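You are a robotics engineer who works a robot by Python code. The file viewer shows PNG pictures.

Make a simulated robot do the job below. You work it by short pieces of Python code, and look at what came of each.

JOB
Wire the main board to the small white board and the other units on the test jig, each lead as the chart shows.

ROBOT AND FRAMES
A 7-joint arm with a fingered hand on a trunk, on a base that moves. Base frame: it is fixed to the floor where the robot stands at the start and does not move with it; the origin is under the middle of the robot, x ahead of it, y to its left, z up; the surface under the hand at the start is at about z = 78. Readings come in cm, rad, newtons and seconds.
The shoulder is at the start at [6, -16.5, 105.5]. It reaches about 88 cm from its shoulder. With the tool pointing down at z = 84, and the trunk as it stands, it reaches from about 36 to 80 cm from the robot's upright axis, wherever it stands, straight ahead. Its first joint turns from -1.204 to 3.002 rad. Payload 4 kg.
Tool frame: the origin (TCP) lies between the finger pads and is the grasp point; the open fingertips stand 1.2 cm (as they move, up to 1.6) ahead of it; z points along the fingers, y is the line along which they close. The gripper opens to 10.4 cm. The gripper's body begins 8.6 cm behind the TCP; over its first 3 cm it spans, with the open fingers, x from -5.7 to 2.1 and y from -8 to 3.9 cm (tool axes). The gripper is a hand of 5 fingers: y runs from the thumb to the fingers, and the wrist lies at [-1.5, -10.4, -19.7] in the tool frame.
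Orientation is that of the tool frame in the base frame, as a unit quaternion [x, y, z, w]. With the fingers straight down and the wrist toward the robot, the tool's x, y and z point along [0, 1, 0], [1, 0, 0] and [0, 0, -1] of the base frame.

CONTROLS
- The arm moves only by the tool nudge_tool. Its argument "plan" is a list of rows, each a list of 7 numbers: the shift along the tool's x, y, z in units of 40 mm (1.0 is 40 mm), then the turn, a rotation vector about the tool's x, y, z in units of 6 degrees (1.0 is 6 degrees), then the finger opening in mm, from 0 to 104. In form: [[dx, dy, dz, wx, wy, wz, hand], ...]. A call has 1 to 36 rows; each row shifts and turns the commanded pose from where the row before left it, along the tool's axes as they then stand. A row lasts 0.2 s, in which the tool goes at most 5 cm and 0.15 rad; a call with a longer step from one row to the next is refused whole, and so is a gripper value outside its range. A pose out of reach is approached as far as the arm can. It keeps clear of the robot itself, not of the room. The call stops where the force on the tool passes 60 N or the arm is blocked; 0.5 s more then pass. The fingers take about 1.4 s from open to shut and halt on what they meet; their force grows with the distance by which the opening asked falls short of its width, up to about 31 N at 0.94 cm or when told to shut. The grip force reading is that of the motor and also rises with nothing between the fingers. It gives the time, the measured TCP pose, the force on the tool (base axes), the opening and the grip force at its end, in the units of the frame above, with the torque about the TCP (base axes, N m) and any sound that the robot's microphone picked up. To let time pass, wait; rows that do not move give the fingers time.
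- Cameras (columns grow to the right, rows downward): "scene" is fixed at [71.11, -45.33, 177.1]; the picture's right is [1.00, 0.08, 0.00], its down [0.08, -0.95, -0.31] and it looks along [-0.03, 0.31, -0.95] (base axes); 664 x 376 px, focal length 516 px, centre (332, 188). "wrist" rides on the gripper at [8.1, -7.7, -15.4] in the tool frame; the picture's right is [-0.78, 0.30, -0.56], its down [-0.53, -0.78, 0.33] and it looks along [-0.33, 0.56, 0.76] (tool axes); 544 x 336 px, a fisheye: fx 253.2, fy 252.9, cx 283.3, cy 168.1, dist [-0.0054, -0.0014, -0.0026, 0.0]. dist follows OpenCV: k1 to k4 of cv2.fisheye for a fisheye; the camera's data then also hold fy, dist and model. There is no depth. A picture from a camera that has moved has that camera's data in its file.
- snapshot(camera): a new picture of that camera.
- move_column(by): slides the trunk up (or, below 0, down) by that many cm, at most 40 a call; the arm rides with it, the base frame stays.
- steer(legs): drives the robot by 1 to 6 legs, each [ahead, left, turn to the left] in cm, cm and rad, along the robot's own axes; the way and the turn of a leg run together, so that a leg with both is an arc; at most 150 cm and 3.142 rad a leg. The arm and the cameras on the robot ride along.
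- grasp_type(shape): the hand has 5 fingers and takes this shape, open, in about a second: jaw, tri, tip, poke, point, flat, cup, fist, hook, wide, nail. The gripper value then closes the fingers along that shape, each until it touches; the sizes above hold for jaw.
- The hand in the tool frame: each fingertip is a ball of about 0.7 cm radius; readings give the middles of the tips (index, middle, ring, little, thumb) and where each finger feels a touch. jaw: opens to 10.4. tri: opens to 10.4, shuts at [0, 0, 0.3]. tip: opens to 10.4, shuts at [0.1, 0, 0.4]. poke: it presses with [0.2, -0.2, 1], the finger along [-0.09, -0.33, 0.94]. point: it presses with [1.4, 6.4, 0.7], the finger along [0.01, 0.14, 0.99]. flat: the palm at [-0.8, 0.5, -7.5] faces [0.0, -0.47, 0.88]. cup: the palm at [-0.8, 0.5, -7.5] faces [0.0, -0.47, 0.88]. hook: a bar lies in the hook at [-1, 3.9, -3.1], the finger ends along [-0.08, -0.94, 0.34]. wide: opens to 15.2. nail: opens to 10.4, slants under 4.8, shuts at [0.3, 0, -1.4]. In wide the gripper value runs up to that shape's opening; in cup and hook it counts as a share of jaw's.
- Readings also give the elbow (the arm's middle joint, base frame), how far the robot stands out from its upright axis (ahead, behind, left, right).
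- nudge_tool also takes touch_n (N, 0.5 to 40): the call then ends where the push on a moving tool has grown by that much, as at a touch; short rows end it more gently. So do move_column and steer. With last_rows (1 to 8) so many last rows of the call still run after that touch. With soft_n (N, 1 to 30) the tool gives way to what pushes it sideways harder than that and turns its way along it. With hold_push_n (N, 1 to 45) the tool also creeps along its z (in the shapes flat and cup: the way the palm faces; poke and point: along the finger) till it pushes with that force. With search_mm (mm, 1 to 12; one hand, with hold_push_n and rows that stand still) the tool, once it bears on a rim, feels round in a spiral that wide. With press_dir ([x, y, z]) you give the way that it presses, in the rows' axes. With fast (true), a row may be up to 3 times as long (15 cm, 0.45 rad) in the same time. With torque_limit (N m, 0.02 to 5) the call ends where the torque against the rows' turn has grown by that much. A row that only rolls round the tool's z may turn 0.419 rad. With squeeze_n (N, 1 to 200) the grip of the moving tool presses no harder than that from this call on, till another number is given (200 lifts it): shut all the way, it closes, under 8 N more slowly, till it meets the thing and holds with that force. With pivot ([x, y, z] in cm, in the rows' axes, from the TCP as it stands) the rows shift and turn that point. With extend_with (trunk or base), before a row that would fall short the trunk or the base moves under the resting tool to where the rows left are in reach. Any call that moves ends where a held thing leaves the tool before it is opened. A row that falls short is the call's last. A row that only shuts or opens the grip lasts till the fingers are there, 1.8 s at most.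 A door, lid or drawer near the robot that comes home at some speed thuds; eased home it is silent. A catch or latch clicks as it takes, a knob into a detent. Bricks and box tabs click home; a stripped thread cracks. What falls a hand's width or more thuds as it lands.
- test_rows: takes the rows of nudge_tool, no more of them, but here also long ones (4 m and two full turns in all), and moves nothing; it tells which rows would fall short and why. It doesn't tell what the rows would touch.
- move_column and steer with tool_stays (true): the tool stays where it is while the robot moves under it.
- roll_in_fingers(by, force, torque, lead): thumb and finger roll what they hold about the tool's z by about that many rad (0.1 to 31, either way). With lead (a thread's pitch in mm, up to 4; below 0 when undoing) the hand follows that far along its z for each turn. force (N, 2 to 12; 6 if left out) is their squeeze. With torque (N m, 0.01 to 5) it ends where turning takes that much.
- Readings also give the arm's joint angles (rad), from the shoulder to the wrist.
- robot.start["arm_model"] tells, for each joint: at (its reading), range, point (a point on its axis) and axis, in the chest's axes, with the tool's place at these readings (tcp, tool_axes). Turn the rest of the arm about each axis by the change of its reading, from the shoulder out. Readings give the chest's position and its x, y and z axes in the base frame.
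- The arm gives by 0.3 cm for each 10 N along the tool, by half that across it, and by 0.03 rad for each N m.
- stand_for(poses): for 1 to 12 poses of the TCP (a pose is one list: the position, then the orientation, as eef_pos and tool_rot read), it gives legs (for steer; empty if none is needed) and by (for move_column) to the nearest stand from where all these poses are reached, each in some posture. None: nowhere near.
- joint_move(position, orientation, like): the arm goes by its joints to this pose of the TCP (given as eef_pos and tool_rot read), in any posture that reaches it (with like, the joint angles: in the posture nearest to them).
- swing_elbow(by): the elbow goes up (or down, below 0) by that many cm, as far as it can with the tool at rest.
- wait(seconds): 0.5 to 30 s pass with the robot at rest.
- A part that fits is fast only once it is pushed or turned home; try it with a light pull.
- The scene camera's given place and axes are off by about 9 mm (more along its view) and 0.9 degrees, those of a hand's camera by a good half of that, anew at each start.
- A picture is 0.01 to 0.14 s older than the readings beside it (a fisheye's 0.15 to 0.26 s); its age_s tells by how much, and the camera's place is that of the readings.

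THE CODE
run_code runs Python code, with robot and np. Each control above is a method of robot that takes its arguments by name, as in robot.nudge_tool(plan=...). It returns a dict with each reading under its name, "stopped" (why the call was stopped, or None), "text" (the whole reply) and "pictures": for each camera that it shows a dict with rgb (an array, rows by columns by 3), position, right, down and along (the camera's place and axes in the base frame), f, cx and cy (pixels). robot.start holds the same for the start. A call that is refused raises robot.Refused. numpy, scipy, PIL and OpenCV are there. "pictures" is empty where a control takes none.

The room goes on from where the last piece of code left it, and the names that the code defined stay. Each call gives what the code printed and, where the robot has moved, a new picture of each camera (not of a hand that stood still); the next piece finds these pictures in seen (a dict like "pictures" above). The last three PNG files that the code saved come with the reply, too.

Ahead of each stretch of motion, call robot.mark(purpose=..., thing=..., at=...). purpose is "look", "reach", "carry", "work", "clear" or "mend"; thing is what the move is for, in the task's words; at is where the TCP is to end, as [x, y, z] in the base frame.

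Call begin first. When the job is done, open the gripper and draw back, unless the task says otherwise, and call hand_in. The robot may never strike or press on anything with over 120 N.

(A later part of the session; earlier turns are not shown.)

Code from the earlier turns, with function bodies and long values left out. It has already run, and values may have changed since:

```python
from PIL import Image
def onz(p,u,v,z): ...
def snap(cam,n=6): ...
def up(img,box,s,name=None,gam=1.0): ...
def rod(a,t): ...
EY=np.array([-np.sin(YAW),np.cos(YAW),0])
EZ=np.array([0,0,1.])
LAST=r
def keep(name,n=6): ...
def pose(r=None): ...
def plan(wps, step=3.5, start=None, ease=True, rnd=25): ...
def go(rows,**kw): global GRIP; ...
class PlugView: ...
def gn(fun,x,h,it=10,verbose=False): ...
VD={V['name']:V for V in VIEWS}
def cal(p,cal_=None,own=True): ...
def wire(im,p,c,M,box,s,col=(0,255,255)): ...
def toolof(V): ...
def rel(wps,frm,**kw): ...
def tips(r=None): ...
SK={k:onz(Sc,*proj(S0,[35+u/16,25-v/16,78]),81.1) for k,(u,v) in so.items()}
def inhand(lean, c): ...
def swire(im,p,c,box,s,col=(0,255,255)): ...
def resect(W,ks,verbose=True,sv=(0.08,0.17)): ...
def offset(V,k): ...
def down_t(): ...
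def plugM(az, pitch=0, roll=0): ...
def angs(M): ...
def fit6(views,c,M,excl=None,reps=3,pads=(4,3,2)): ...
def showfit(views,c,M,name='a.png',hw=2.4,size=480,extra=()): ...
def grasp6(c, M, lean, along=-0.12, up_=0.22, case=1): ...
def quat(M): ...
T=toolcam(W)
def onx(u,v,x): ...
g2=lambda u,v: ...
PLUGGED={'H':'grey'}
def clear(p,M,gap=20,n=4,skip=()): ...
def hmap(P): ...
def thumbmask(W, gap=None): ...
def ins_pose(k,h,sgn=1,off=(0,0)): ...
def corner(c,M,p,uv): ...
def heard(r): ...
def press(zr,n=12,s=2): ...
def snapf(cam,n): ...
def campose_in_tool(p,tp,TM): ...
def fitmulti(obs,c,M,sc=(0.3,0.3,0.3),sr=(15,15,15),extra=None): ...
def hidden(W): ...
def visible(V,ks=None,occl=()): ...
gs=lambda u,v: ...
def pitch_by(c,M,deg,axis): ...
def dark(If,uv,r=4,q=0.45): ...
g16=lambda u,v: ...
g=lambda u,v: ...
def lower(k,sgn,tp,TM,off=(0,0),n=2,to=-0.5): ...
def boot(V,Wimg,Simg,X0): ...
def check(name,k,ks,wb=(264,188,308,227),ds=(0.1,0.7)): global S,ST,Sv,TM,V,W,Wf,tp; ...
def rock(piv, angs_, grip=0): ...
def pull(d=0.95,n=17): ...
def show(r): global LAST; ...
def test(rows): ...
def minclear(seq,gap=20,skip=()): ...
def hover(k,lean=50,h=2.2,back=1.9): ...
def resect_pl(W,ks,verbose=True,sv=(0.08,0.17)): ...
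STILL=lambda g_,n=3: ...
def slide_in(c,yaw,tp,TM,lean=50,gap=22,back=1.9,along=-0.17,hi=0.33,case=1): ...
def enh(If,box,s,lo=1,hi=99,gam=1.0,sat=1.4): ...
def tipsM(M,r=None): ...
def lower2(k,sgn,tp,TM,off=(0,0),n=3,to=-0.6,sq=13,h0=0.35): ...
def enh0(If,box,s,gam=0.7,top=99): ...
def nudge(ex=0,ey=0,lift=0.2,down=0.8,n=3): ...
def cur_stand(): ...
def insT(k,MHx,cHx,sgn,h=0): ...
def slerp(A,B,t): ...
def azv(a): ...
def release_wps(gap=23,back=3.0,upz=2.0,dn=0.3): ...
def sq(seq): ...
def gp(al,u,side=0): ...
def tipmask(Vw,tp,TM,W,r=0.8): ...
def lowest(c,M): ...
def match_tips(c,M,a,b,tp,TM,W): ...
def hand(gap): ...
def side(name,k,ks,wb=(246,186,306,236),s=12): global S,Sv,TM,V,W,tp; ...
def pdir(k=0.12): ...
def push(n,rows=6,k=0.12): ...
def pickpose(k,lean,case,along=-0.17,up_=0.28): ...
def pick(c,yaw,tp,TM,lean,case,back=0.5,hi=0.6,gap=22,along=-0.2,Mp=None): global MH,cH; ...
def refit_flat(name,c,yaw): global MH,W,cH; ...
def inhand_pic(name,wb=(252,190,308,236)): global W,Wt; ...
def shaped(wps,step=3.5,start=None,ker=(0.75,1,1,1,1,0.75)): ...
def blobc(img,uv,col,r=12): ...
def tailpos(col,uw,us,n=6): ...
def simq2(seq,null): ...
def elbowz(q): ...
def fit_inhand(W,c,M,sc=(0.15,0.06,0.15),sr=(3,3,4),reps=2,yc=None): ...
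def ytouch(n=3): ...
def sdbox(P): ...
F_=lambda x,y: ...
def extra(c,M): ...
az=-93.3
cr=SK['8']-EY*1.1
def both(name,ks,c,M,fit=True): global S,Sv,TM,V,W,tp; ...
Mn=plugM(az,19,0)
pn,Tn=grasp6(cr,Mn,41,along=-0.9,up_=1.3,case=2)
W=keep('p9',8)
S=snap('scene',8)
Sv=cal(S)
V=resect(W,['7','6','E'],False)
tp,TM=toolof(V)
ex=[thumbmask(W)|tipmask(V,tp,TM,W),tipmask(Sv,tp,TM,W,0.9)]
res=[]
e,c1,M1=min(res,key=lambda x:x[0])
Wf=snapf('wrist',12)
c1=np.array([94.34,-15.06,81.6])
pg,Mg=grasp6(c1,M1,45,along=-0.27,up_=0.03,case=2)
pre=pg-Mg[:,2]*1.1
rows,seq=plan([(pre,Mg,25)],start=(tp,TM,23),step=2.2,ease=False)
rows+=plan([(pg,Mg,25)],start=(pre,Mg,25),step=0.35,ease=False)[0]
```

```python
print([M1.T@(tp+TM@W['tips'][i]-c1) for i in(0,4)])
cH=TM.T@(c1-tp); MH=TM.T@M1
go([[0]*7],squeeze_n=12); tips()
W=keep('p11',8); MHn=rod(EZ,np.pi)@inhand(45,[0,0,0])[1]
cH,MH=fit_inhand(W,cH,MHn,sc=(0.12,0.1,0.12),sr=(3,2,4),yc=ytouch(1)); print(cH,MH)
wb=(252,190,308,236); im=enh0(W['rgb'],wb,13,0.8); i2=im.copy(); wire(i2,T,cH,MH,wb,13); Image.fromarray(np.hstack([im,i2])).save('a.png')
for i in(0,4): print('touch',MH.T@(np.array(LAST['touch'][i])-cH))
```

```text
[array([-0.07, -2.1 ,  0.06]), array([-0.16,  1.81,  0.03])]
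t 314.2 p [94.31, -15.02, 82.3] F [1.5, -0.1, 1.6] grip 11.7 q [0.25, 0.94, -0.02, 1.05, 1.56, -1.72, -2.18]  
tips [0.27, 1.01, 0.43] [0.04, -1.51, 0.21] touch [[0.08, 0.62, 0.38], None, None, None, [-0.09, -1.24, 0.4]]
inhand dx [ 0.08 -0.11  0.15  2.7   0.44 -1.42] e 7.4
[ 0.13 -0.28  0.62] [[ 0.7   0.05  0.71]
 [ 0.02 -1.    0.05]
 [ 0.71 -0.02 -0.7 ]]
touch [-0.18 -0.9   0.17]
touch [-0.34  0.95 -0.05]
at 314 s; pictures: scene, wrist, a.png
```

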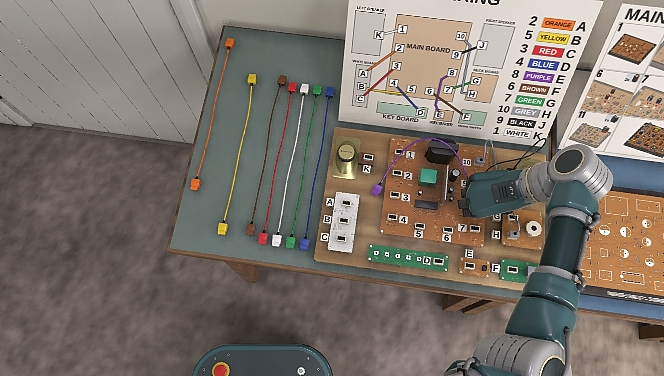

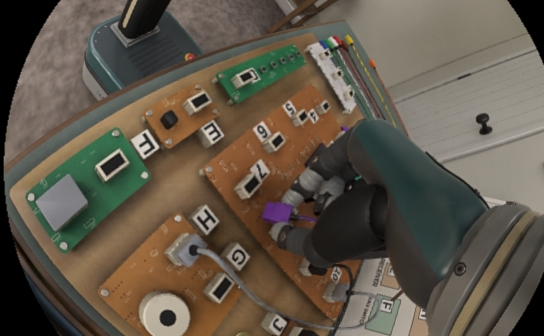

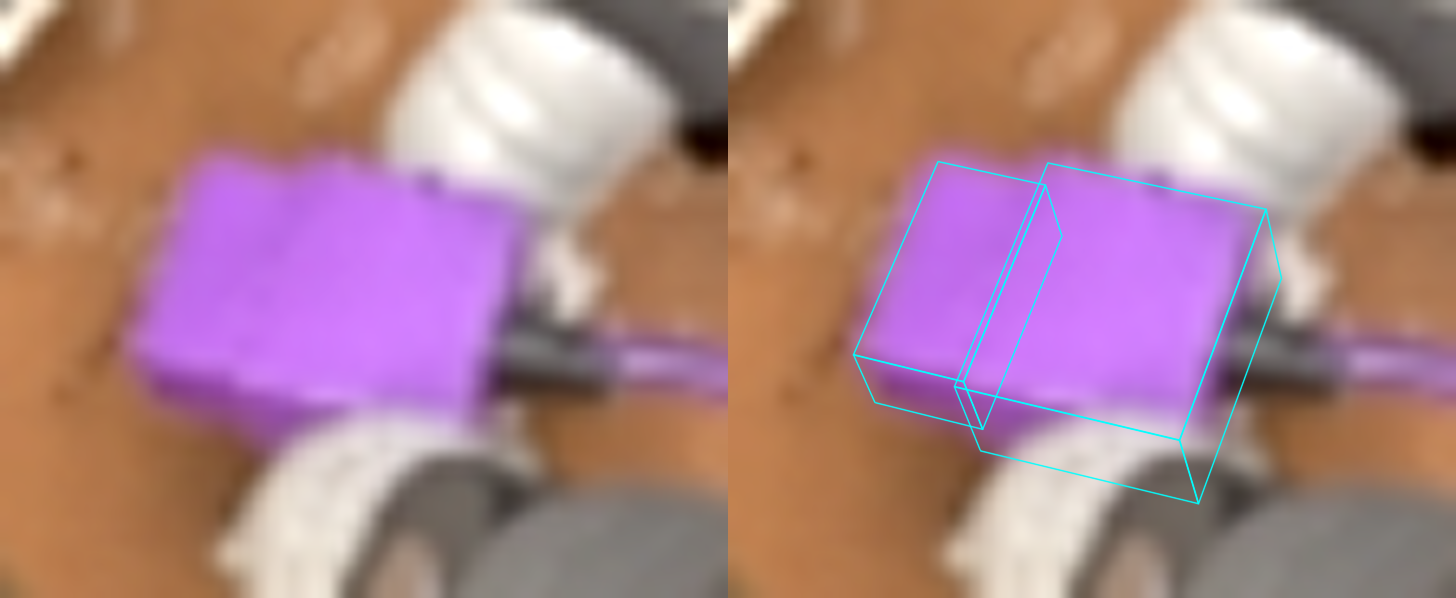

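```python
MH=MHn.copy(); cH=np.array([0.12,-0.2,0.52])
pS,MS=ins_pose('8',1.1); p0,M0=pose()
rows,seq=plan([(p0+EZ*1.3-EY*0.1,slerp(M0,MS,0.1),0),(pS+EZ*0.2-EY*0.3,slerp(M0,MS,0.6),0),(pS,MS,0)],step=2.2,rnd=8); o=sq(seq)
robot.mark(purpose='carry',thing='purple lead plug into socket 8',at=list(map(float,ins_pose('8',0)[0])))
if test(rows): go(rows+STILL(0,2)); tips()
def hovercheck(name,k,ks,c0,M0,wb=(232,186,306,240),sr=(3,1.5,4)):
    global W,V,cH,MH,tp,TM
    W=keep(name,8); VD[name]=W
    cH,MH=fit_inhand(W,c0,M0,sc=(0.12,0.1,0.12),sr=sr,yc=ytouch(1)); print('cH',cH,'tips',[MH.T@(W['tips'][i]-cH) for i in(0,4)])
    V=resect(W,ks); tp,TM=offset(V,k)
    s=14; im=enh0(W['rgb'],wb,s,0.8); swire(im,V,SK[k],wb,s,(255,0,0)); wire(im,T,cH,MH,wb,s); Image.fromarray(im).save('a.png')
hovercheck('p12','8',['8','7','6','E','F'],cH,MHn)
```

```text
n 12 min margin 0.32 at 0 [ 0.24  0.96 -0.04  1.07  1.6  -1.69 -2.18] end 0.65 [-0.3   0.75  0.52  1.45  1.72 -1.2  -2.35] err 0.00
t 317.2 p [94.52, -14.21, 83.87] F [0.7, 0.4, -0.2] grip 11.9 q [-0.29, 0.73, 0.54, 1.46, 1.69, -1.22, -2.34]  
tips [0.1, 1.01, 0.37] [0.04, -1.51, 0.21] touch [[0.19, 0.57, 0.37], None, None, None, [0.01, -1.03, 0.23]]
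inhand dx [ 0.03 -0.03  0.02  0.09  0.3   3.26] e 10.9
cH [ 0.15 -0.23  0.54] tips [array([-0.23, -1.23,  0.09]), array([-0.24,  1.3 ,  0.15])]
resect  8(0.2,0.4|9) 7(0.3,0.2|11) 6(0.1,0.7|10) E(0.7,0.3|13) F(2.3,0.0|16) 
  x [-0.04  0.   -0.09  0.07  0.1   0.06] res [0.3 0.1 0.3 0.6 0.4]
nose tip - socket (ex,ey,z): -0.02 -0.09 0.89  nose lean x 2.9 y 0.1 yaw -0.2  tool-reading [ 0.03 -0.08  0.01]
at 317 s; pictures: scene, wrist, a.png
```

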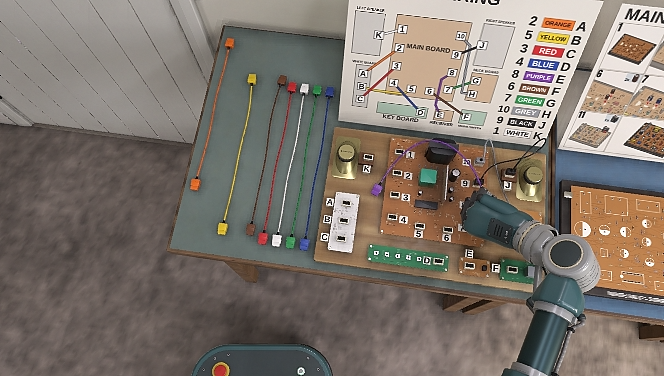

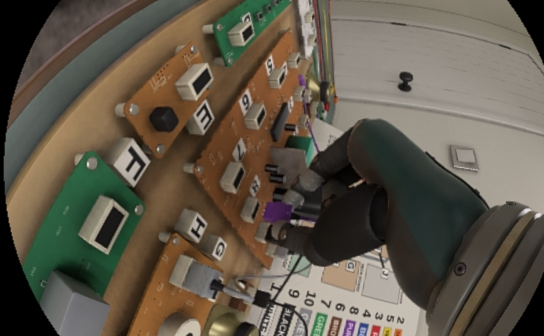

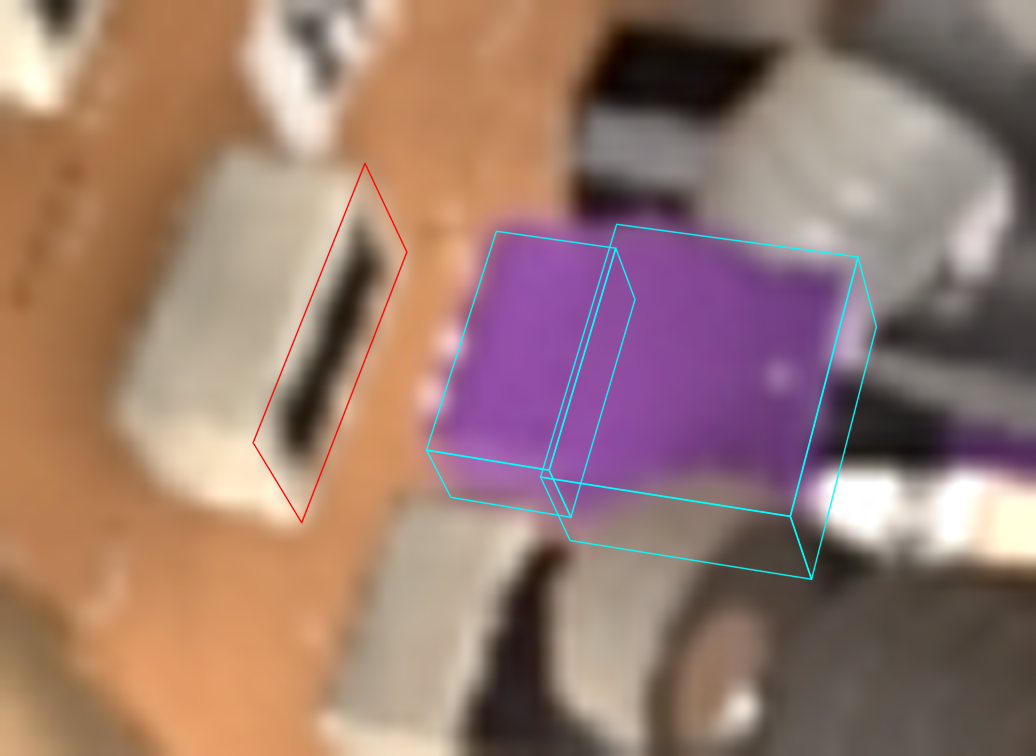

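```python
MH=slerp(MHn,MH,0.55); cH=cH+np.array([0.02,0,-0.03]); tp,TM=offset(V,'8')
zr=lower2('8',1,tp,TM,(0,0.0)); tips(); side('p13','8',['7','6','E'])
```

```text
nose tip - socket (ex,ey,z): -0.05 -0.12 0.89  nose lean x 1.5 y -0.1 yaw -0.2  tool-reading [ 0.03 -0.08  0.01]
t 319.8 p [94.68, -14.16, 83.15] F [0.1, -0.5, 0.9] grip 13.5 q [-0.26, 0.72, 0.53, 1.41, 1.71, -1.24, -2.38]  STOP stopped in row 10: the force on the tool changed by as much 
depth 0.17 []
tips [0.15, 1.14, 0.36] [-0.03, -1.42, 0.36] touch [[0.1, 0.73, 0.48], None, None, None, [-0.02, -0.88, 0.29]]
nose tip - socket (ex,ey,z): 0.12 0.02 0.21  nose lean x 0.2 y 0.1 yaw 0.3  tool-reading [ 0.1  -0.01  0.05]
at 320 s; pictures: scene, wrist, a.png
```

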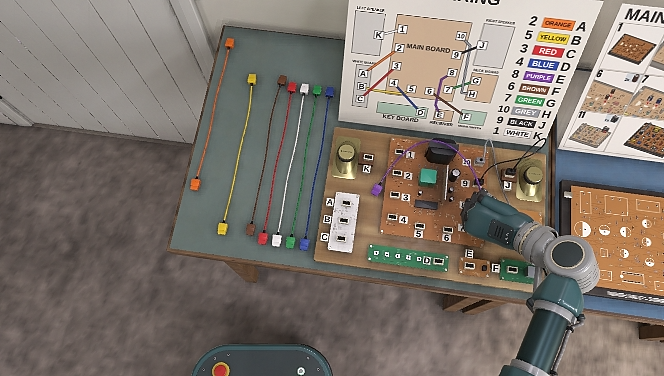

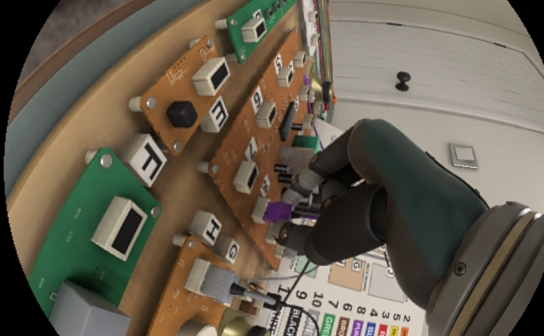

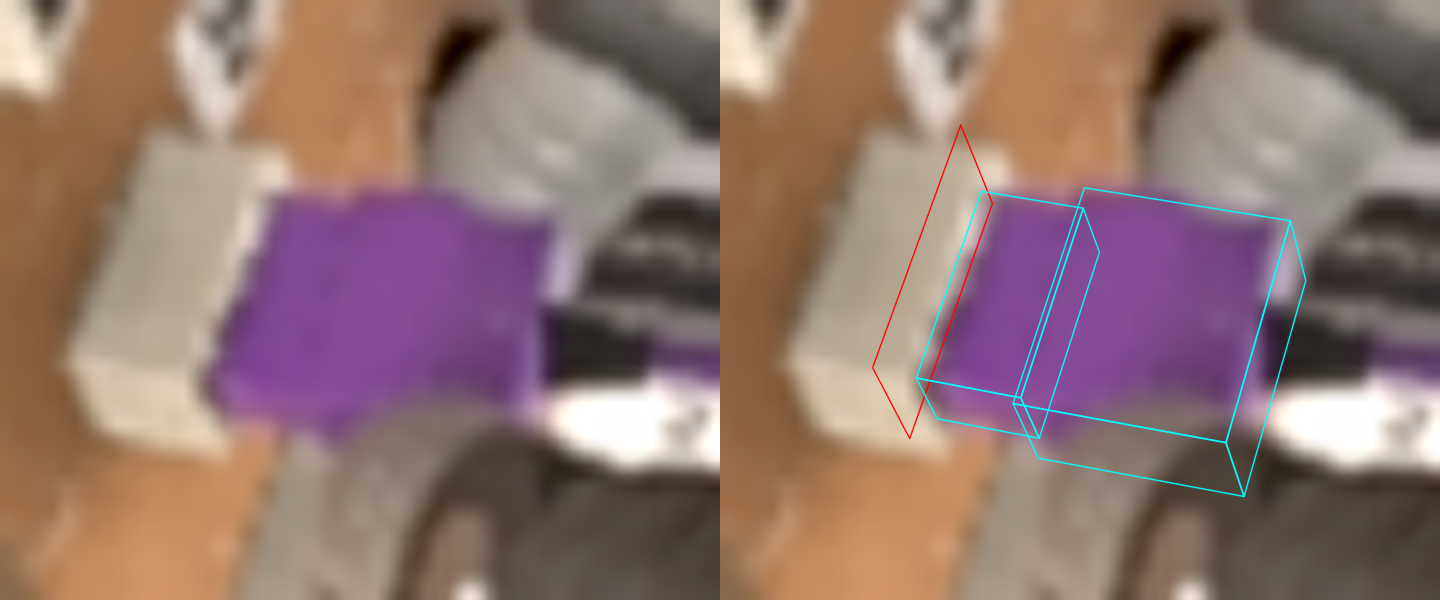

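```python
robot.mark(purpose='work',thing='press purple plug home in socket 8',at=list(map(float,pose()[0]-EZ*0.85)))
zr=pose()[0][2]+0.03
r=push(7,6,0.05)
if pose()[0][2]-zr<-0.3: r=push(13,8,0.05)
tips(); side('p14','8',['7','6','E'])
```

```text
t 321.1 p [94.56, -13.98, 82.81] F [-0.6, -0.3, 6.0] grip 13.0 q [-0.26, 0.72, 0.52, 1.4, 1.71, -1.24, -2.4]  
push 7: depth -0.37 moved ex -0.13 ey 0.17 tq [-0.01, -0.01, 0.0]
t 322.9 p [94.78, -14.08, 82.31] F [0.8, -2.1, 11.8] grip 12.7 q [-0.25, 0.71, 0.52, 1.38, 1.71, -1.24, -2.42] ['heard: snap'] 
push 13: depth -0.87 moved ex 0.23 ey -0.09 tq [0.0, 0.02, -0.03]
tips [0.06, 1.09, 0.37] [0.04, -1.43, 0.32] touch [[0.11, 0.66, 0.39], None, None, None, [-0.02, -0.81, 0.3]]
nose tip - socket (ex,ey,z): 0.05 0.07 -0.82  nose lean x 0.1 y 0.4 yaw 0.4  tool-reading [-0.07 -0.04 -0.13]
at 323 s; pictures: scene, wrist, a.png
```

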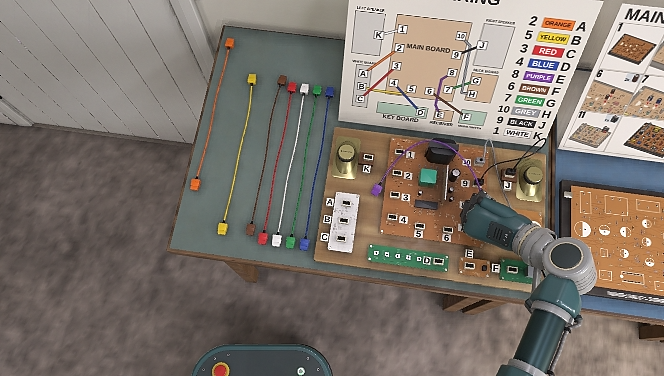

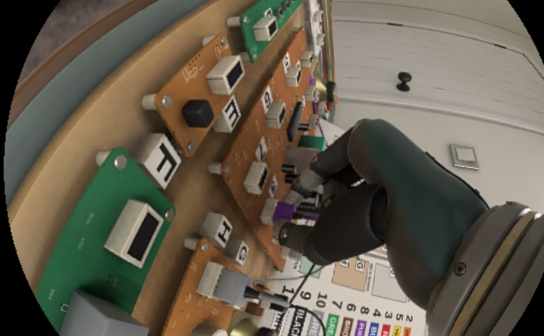

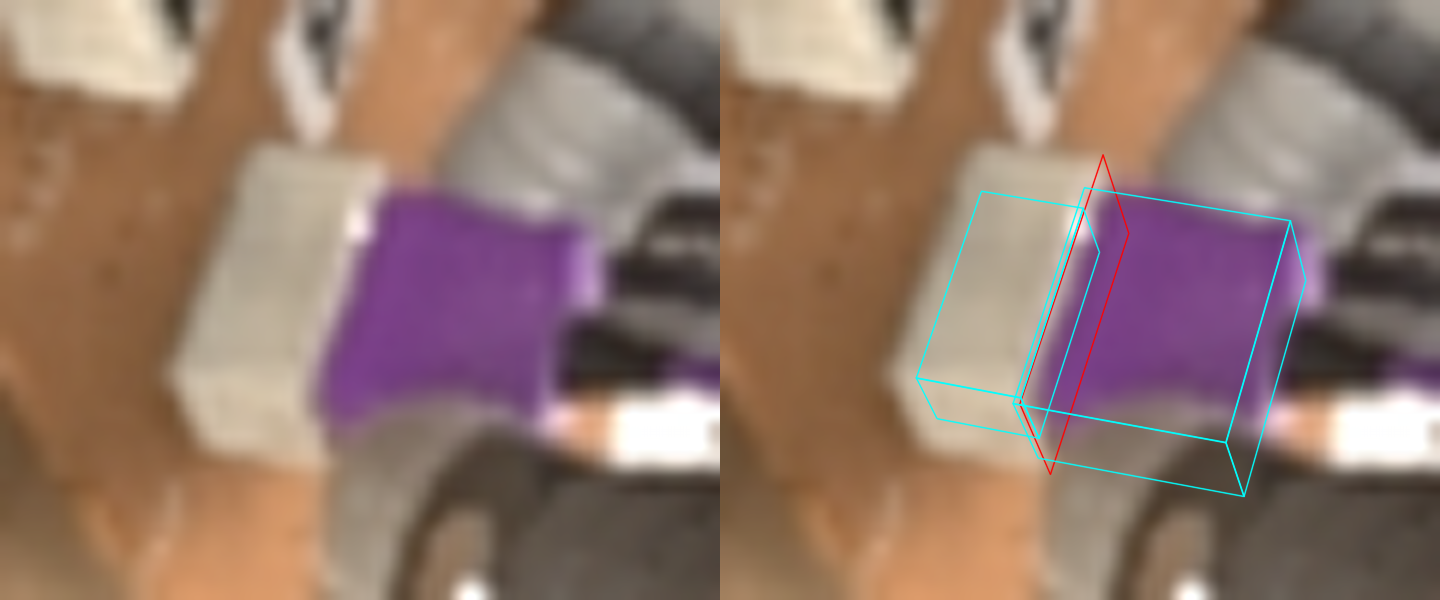

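```python
robot.mark(purpose='work',thing='light pull on purple plug in socket 8',at=list(map(float,pose()[0]+EZ*0.3)))
r=pull(1.15,17); PLUGGED['8']='purple'
S=snap('scene',10); Sv=cal(S)
Image.fromarray(up(S['rgb'],(345,135,465,215),10,None,0.8)).save('b.png')
c0=onz(Sv,377,189.5,80.1); res=[]
for a_,p_,r_ in ((240,10,0),(240,10,35),(240,10,-35),(240,10,70)):
    c,M,e=fit6([Sv],c0,plugM(a_,p_,r_),reps=3); d=c-Sv['position']; d/=-d[2]; c=c+d*(lowest(c,M)-79.3); res.append((e,c,M)); print(c,angs(M),round(e,1))
e,cT,MT_=min(res,key=lambda x:x[0]); showfit([Sv],cT,MT_,'a.png',size=600)
```

```text
t 324.9 p [94.8, -14.19, 82.66] F [0.1, 0.0, -5.7] grip 13.3 q [-0.26, 0.71, 0.53, 1.4, 1.71, -1.24, -2.4]  
rose 0.35 []
[ 76.05 -11.72  80.02] [-114.3   17.7    1.3] 8.0
[ 76.02 -11.7   79.92] [-115.    13.6    0.3] 7.9
[ 75.91 -11.8   80.32] [-115.9   13.   -47.6] 7.8
[ 75.93 -11.82  80.35] [-115.2   15.    45.8] 7.9
at 325 s; pictures: scene, wrist, b.png, a.png
```

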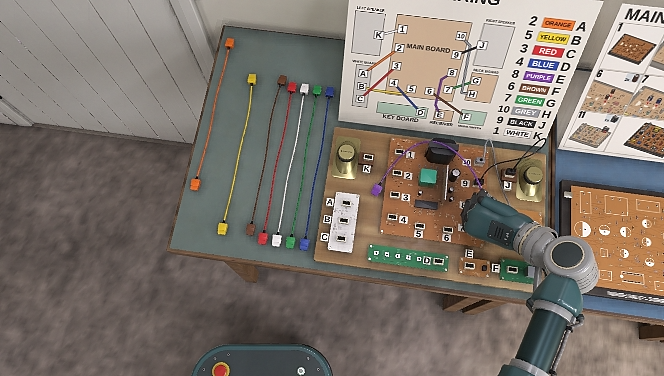

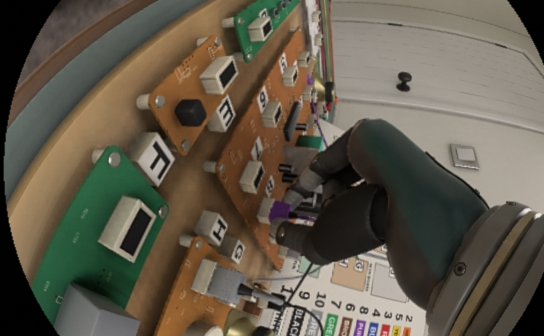

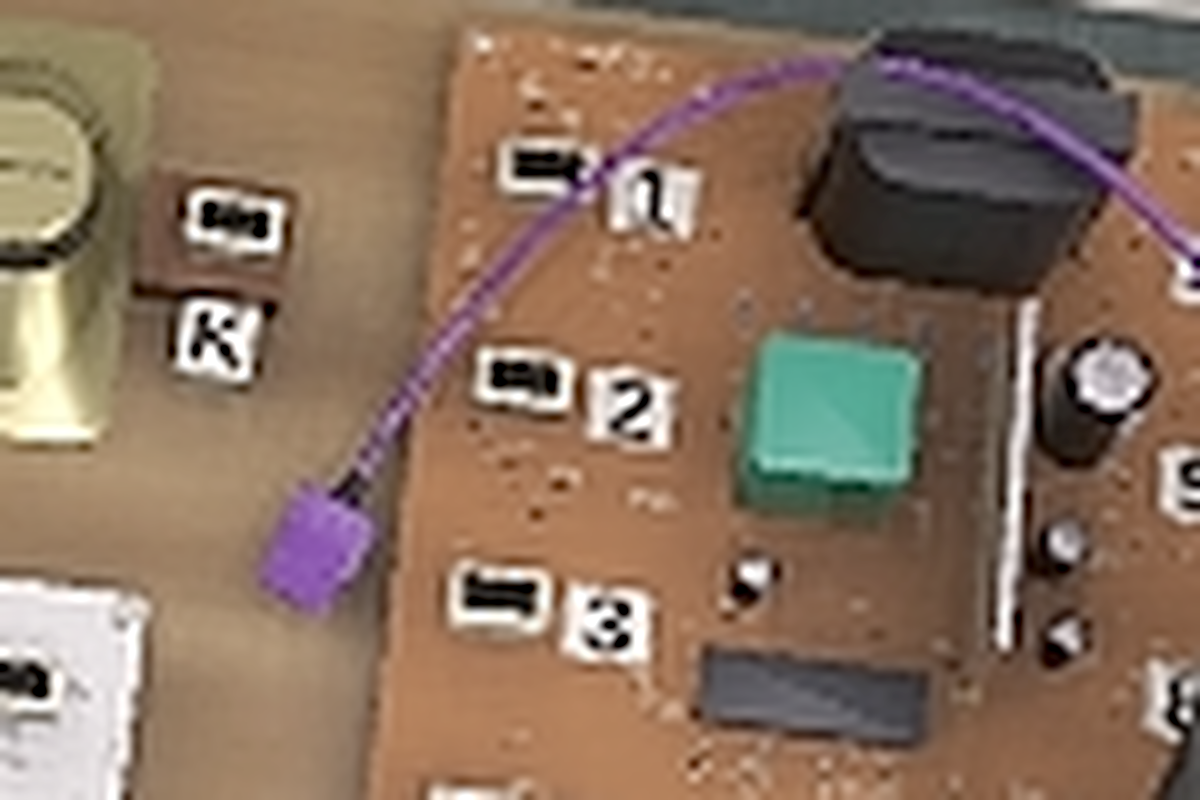

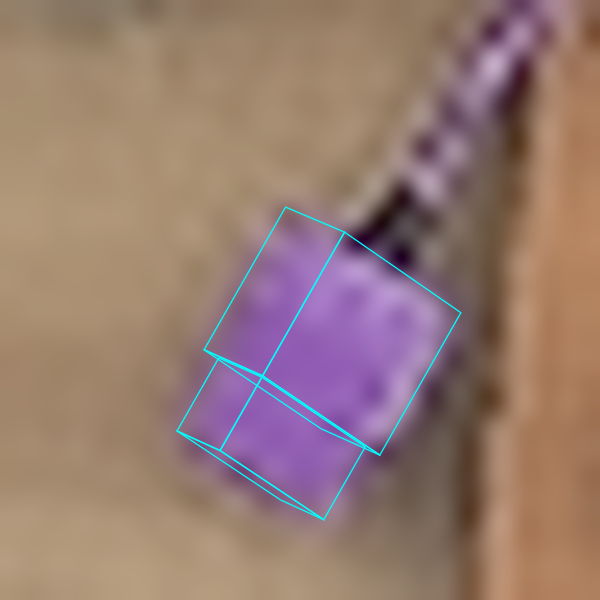

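```python
cT=np.array([76.03,-11.71,79.95]); Mflat=plugM(245,0,0)
_,Md=grasp6(cT,plugM(245,0,17),25,0,0,2)
IDX=np.array([0.08,1.75,0.38]); top=cT+[-0.03,-0.05,0.4]
pd=top+EZ*0.72-Md@IDX; print(pd,clear(pd-EZ*0.25,Md,21,5),'thumb',pd+Md@np.array([0,-1.8,0.35]))
rows0,st,w=release_wps(dn=0.25)
wps=w+[((92,-17,90),slerp(st[1],Md,0.25),23),((83,-13.5,90),slerp(st[1],Md,0.7),22),(pd+[0.5,0,3],Md,21),(pd+EZ*0.7,Md,21)]
rows,seq=plan(wps,step=3.6,start=st); o=sq(seq); mc=minclear(seq[2:],23); print(mc,test(rows0+rows))
```

```text
[ 77.53 -12.22  81.88] [(0.09, 'S3', 'thbtip'), (1.29, 'main', 'idx'), (1.39, 'jig', 'idx'), (1.8, 'S1', 'litK'), (1.81, 'SK', 'rngK')] thumb [ 79.11 -13.12  82.1 ]
n 15 min margin 0.41 at 12 [ 0.56  0.87 -0.51  1.31  1.47 -1.6  -0.76] end 0.45 [ 0.59  0.84 -0.6   1.22  1.48 -1.56 -0.77] err 0.00
(1.07, 'S3', 'thbtip', 12) True
at 325 s; pictures: scene, wrist
```

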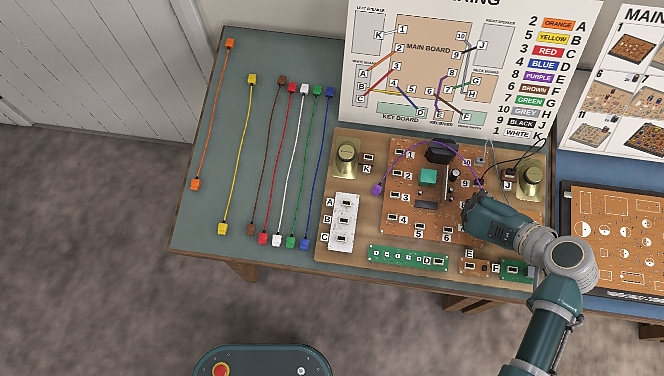

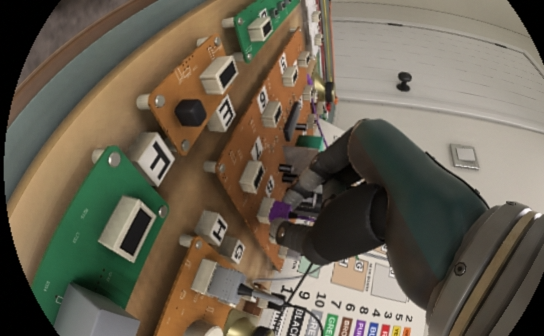

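```python
_hand1=hand
def hand(gap):
    C,Rr,N=_hand1(gap); d=(gap-23)/20.
    return np.vstack([C,[[-0.38,-1.95-d-0.05,1.1]]]),np.r_[Rr,0.17],np.r_[N,['nail']]
_,Md=grasp6(cT,plugM(245,0,24),25,0,0,2); pd=top+EZ*0.72-Md@IDX; print(clear(pd-EZ*0.25,Md,21,4))
wps=w+[((92,-17,90),slerp(st[1],Md,0.25),23),((83,-13.5,90),slerp(st[1],Md,0.7),22),(pd+[0.5,0,3],Md,21),(pd+EZ*0.7,Md,21)]
rows,seq=plan(wps,step=3.6,start=st); o=sq(seq); mc=minclear(seq[2:],23); print(mc)
if min(x[2] for x in o)>0.1 and mc[0]>0.8 and test(rows0+rows):
    robot.mark(purpose='clear',thing='purple plug in socket 8',at=list(map(float,w[0][0])))
    go(rows0+rows[:3])
    robot.mark(purpose='reach',thing='purple lead second plug (slide it off the board edge)',at=list(map(float,pd)))
    go(rows[3:]+STILL(21,2))
    W=keep('p15',8); V=resect(W,[k for k in visible(cal(W,own=False)) if k in 'ABC45']); tp,TM=toolof(V); print(tp-pose()[0],tp-pd); S=snap('scene',6); Sv=cal(S); showfit([V,Sv],cT,plugM(245,15,0),size=600)
```

```text
[(0.26, 'S3', 'nail'), (1.01, 'main', 'nail'), (1.32, 'jig', 'idx'), (1.51, 'SK', 'rngK')]
n 16 min margin 0.36 at 13 [ 0.62  0.85 -0.59  1.31  1.4  -1.65 -0.67] end 0.41 [ 0.66  0.82 -0.68  1.23  1.41 -1.6  -0.68] err 0.00
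(1.25, 'S3', 'nail', 13)
t 327.3 p [93.8, -16.58, 86.48] F [-0.9, 0.2, 0.4] grip 0.0 q [-0.39, 0.76, 0.6, 1.61, 1.65, -1.24, -2.11]  
t 330.4 p [77.32, -12.21, 82.68] F [0.0, -0.6, 0.1] grip 0.0 q [0.56, 0.74, -0.47, 1.25, 1.27, -1.7, -0.69]  
resect  4(1.6,-1.2|11) 5(1.6,-0.8|16) A(1.2,-0.1|9) B(1.5,-0.1|12) C(1.5,-0.0|14) 
  x [-0.05  0.02 -0.11 -0.04 -0.12  0.08] res [0.5 0.1 0.1 0.1 0.1]
[ 0.05 -0.11  0.1 ] [-0.07 -0.15  0.71]
at 330 s; pictures: scene, wrist, a.png
```

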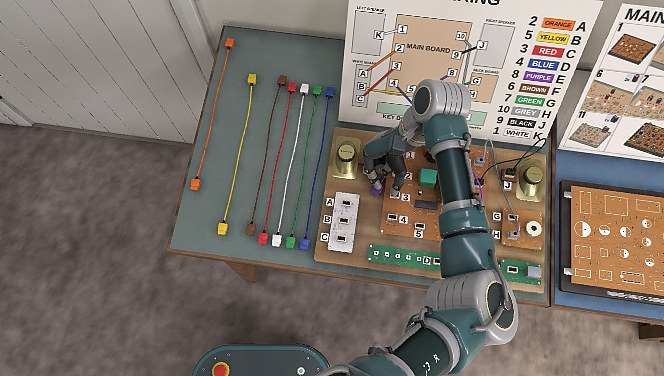

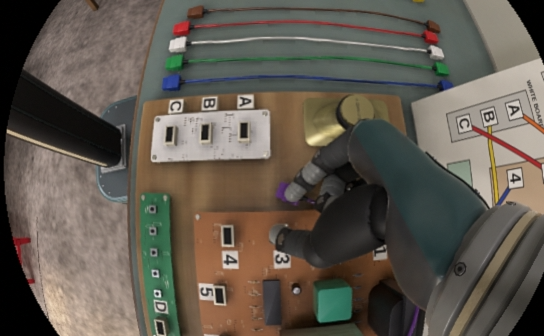

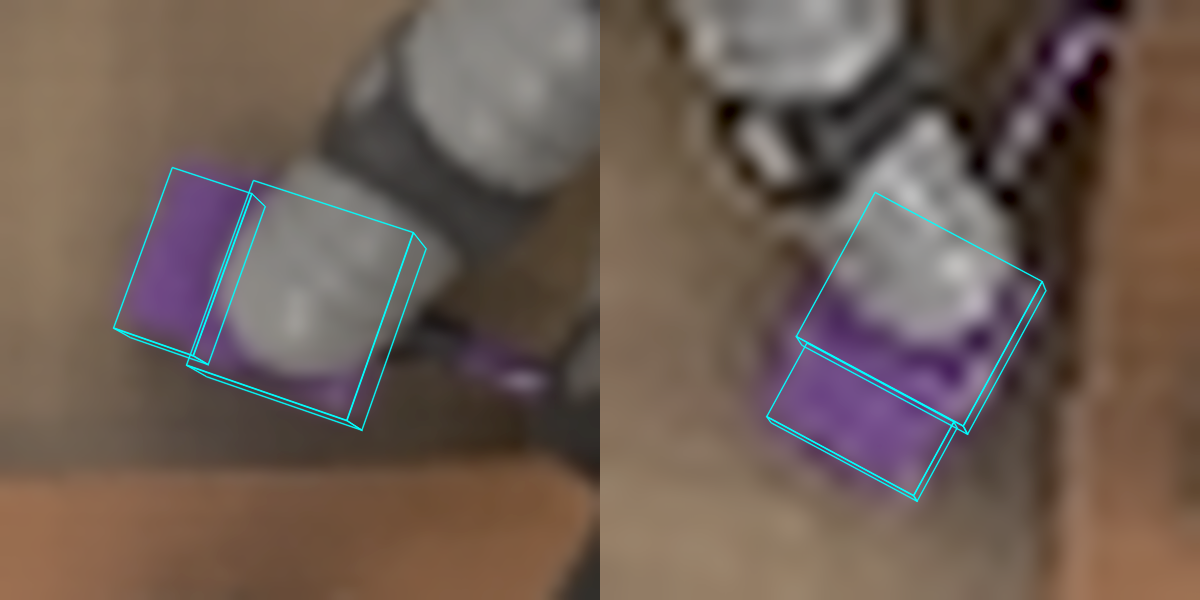

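```python
robot.mark(purpose='work',thing='slide purple second plug away from the board edge',at=list(map(float,pd+[-1.7,-0.2,0])))
p0,M0=pose(); r=go(plan([(p0-EZ*1.4+[0.07,0.1,0],M0,21)],step=0.2,ease=False)[0],touch_n=2.0); tips(); p1=pose()[0]; print('went',p1-p0)
if r['stopped'] and (p0-p1)[2]>0.45:
    r=go(plan([(p1+[-1.7,-0.2,0],M0,21)],step=0.3,ease=False)[0],hold_push_n=2,press_dir=down_t()); tips()
    c1=cT+[-1.65,-0.2,0]; M1=plugM(245,15,0); pn,Tn=grasp6(c1,M1,40,along=-1.0,up_=1.5,case=2); p1,M0=pose()
    rows,seq=plan([(p1+EZ*1.0,M0,21),(pn,Tn,23)],step=2.0,rnd=5); print(minclear(seq,22))
    robot.mark(purpose='reach',thing='purple lead second plug',at=list(map(float,pn)))
    go(rows+STILL(23,2)); c2,M2=both('p16',['A','B','C','4'],c1,M1)
```

```text
t 332.2 p [77.56, -12.13, 82.01] F [-1.2, 0.0, 1.4] grip 0.1 q [0.56, 0.74, -0.47, 1.23, 1.26, -1.69, -0.71]  STOP stopped in row 6: the force on the tool changed by as much a
tips [-0.06, 1.77, 0.41] [0.06, -1.87, 0.36] touch [[-0.5, 1.84, 1.09], None, None, None, None]
went [ 0.24  0.08 -0.67]
t 334.1 p [75.7, -12.4, 82.11] F [-1.1, 0.1, 5.0] grip 0.2 q [0.55, 0.72, -0.48, 1.26, 1.25, -1.68, -0.67]  
tips [-0.06, 1.77, 0.41] [0.06, -1.87, 0.36] touch [[-0.45, 1.87, 1.03], None, None, None, None]
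(0.81, 'main', 'nail', 7)
t 336.8 p [74.77, -11.3, 81.69] F [0.4, 0.3, -0.2] grip 0.1 q [0.43, 0.71, -0.27, 1.19, 1.51, -1.57, -0.97]  
tool-reading [-0.   -0.06  0.08]
plug [ 75.41 -11.81  80.55] [-134.    61.2   35.3] e 5.3 lowest 79.01 tips [array([-0.46, -1.29,  2.33]), array([-0.95,  0.98, -0.46])]
at 337 s; pictures: scene, wrist, a.png
```

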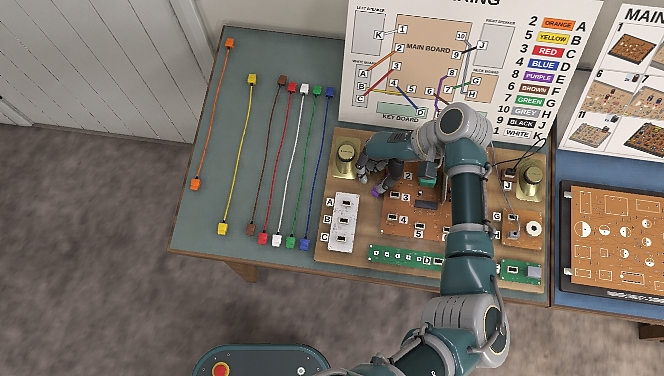

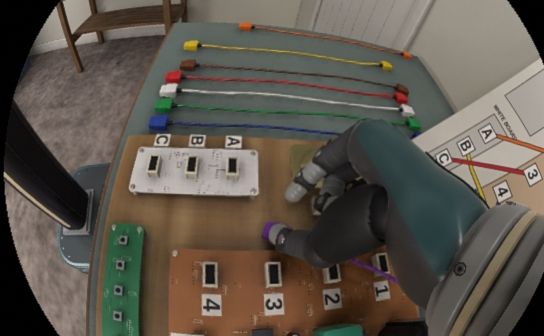

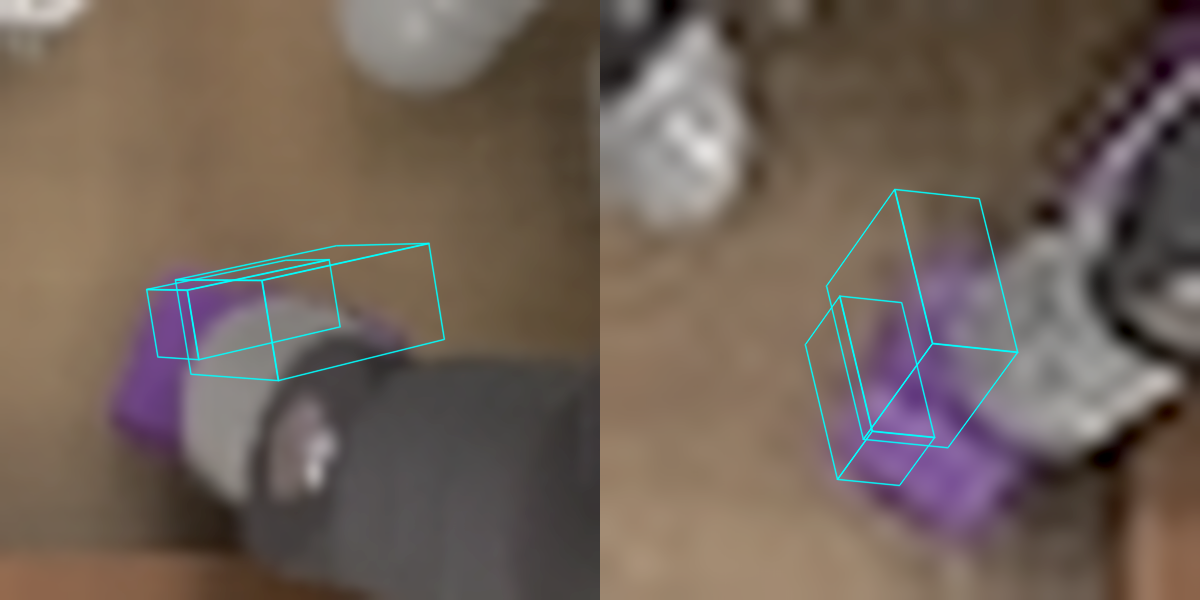

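```python
def fitrest(views,ex,c,az,pitch,roll,surf,free=(1,1,1,0,0)):
    idx=[i for i in range(5) if free[i]]; x0=np.array([c[0],c[1],az,pitch,roll],float)
    def un(x):
        y=x0.copy(); y[idx]+=x; M=plugM(*y[2:]); cc=np.array([y[0],y[1],0.]); cc[2]=surf-lowest(cc,M); return cc,M
    x=np.zeros(len(idx))
    for rep in range(3):
        pvs=[PlugView(V_,*un(x),0.7 if V_.get('model') else 0.5,pad=3,excl=e_) for V_,e_ in zip(views,ex)]
        x,e=gn(lambda x:np.concatenate([pv.res(*un(x))*(1 if pv.p.get('model') else 0.6) for pv in pvs]),x,np.array([.05,.05,2.5,2.5,2.5])[idx],8)
    return (*un(x),e)
ex=[thumbmask(W)|tipmask(V,tp,TM,W),tipmask(Sv,tp,TM,W,0.9)]
c2,M2,e=fitrest([V,Sv],ex,cT+[-0.2,-0.2,0],243,14,0,79.3); print(c2,angs(M2),e); showfit([V,Sv],c2,M2,size=600)
```

```text
[ 76.05 -11.87  79.93] [-118.6   14.    -0. ] 6.108438495493872
at 337 s; pictures: a.png
```

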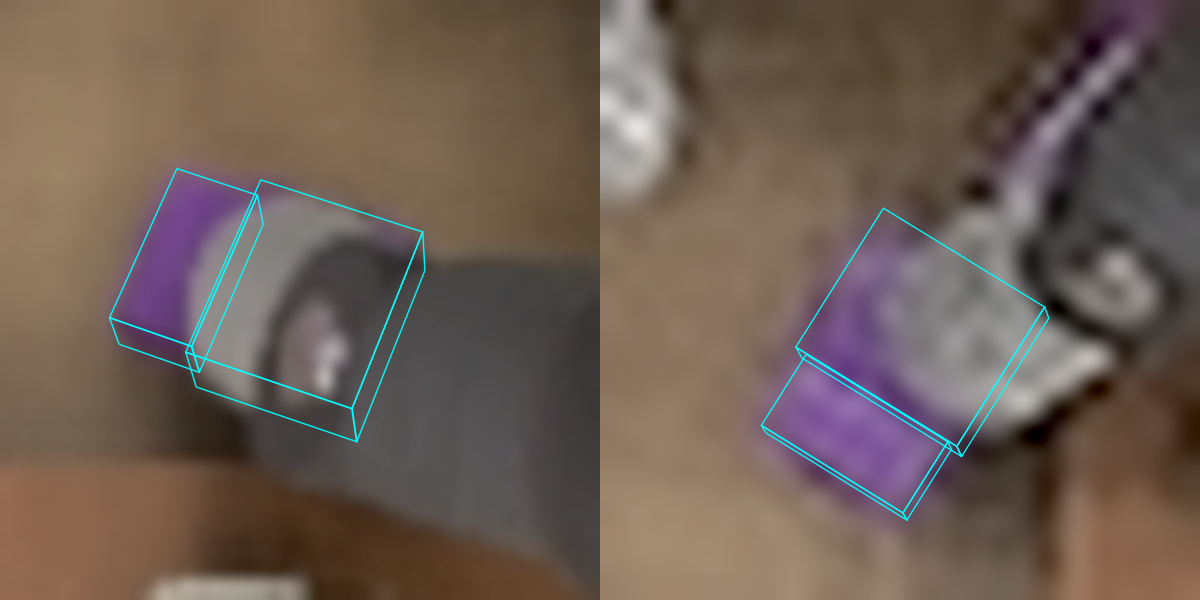

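```python
Mp=plugM(232,14,0); _,Tg=grasp6(c2,Mp,40,0,0,2); THB=np.array([0.0,-1.9,0.34])
def at_thumb(x,y,z): return np.array([x,y,z])-Tg@THB
zt=80.42
wp=[at_thumb(76.15,-14.8,81.5),at_thumb(76.2,-14.75,zt),at_thumb(76.25,-13.9,zt),at_thumb(75.55,-13.45,zt),at_thumb(75.55,-12.75,zt)]
for p in wp: print(np.round(p+Tg@np.array([0.08,1.85,0.38]),2),clear(p,Tg,23,4))
rows,seq=plan([(wp[0],Tg,23)],start=(tp,TM,23),step=1.6,ease=False); rows+=plan([(p,Tg,23) for p in wp[1:]],start=(wp[0],Tg,23),step=0.4,ease=False,rnd=1)[0]
print(len(rows),minclear(seq,23))
r=go(rows+STILL(23,2),touch_n=3); tips()
c3,M3=both('p17',['A','B','C','4'],np.array([74.5,-12.0,79.95]),Mp,False)
```

```text
[ 73.14 -12.56  81.5 ] [(0.74, 'main', 'nail'), (0.79, 'whiteb', 'idxtip'), (1.18, 'jig', 'nail'), (1.88, 'S3', 'thbtip')]
[ 73.19 -12.51  80.42] [(0.1, 'jig', 'nail'), (0.36, 'whiteb', 'idxtip'), (0.42, 'main', 'thb'), (1.25, 'table', 'nail')]
[ 73.24 -11.66  80.42] [(0.1, 'jig', 'nail'), (0.42, 'main', 'thb'), (1.0, 'S3', 'thb'), (1.14, 'whiteb', 'idxtip')]
[ 72.54 -11.21  80.42] [(0.1, 'jig', 'nail'), (0.8, 'main', 'thb'), (1.0, 'SK', 'rngK'), (1.25, 'table', 'nail')]
[ 72.54 -10.51  80.42] [(0.1, 'jig', 'nail'), (0.74, 'SK', 'rngK'), (0.82, 'main', 'thb'), (1.25, 'table', 'nail')]
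14 (0.61, 'main', 'nail', 0)
t 340.2 p [74.19, -11.33, 80.76] F [-0.3, 0.1, -0.6] grip 0.1 q [0.3, 0.72, -0.19, 1.28, 1.51, -1.42, -0.79]  
tips [-0.02, 1.76, 0.27] [0.06, -1.87, 0.36] touch None
tool-reading [-0.07 -0.    0.05]
at 340 s; pictures: scene, wrist, a.png
```

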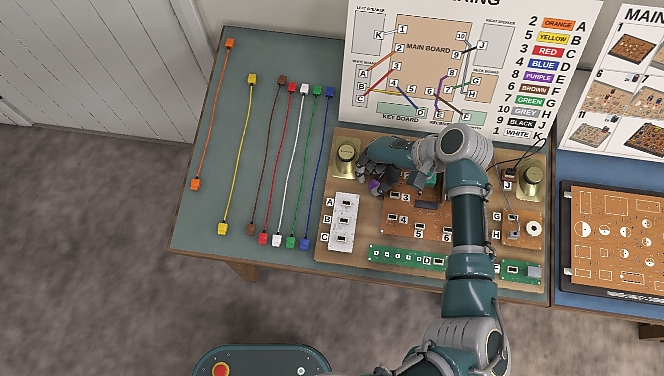

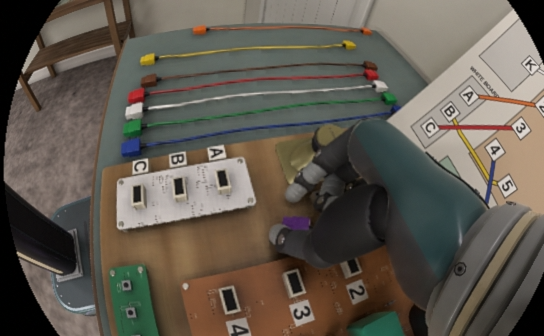

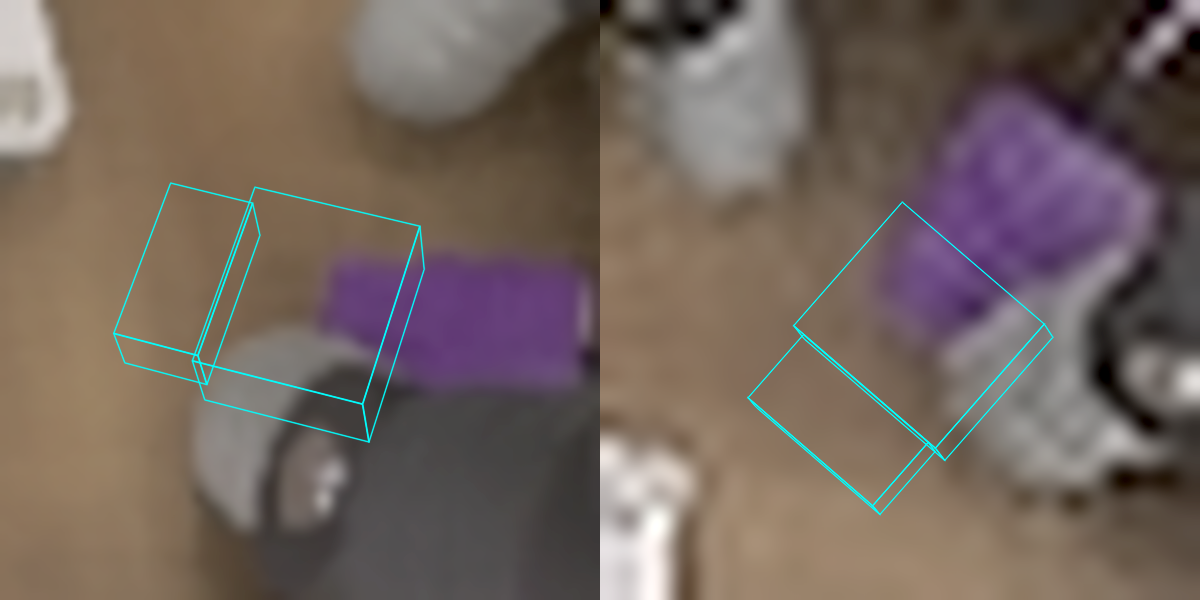

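```python
ex=[thumbmask(W)|tipmask(V,tp,TM,W),tipmask(Sv,tp,TM,W,0.9)]
best=[]
for r_ in (0,25,-25):
    c3,M3,e=fitrest([V,Sv],ex,np.array([75.45,-10.7,0]),238,16,r_,79.3,(1,1,1,1,1)); best.append((e,c3,M3)); print(c3,angs(M3),round(e,2),[np.round(M3.T@(tp+TM@W['tips'][i]-c3),2) for i in(0,4)])
e,c3,M3=min(best,key=lambda x:x[0]); showfit([V,Sv],c3,M3,size=600)
Wf=snapf('wrist',12); Sf=snapf('scene',12); Image.fromarray(np.hstack([enh0(Wf,(266,200,322,246),14,0.6),enh0(Sf,(360,170,392,202),644/32,0.6)[:644]])).save('b.png')
```

```text
[ 75.42 -10.78  79.97] [-121.7   15.4    0.9] 4.7 [array([ 0.85, -2.57,  0.9 ]), array([1.37, 1.03, 0.92])]
[ 75.42 -10.8   79.99] [-122.3   16.5    0.4] 4.72 [array([ 0.86, -2.57,  0.88]), array([1.34, 1.02, 0.93])]
[ 75.41 -10.78  79.97] [-121.8   15.7    0.2] 4.74 [array([ 0.85, -2.57,  0.87]), array([1.36, 1.03, 0.94])]
at 340 s; pictures: a.png, b.png
```

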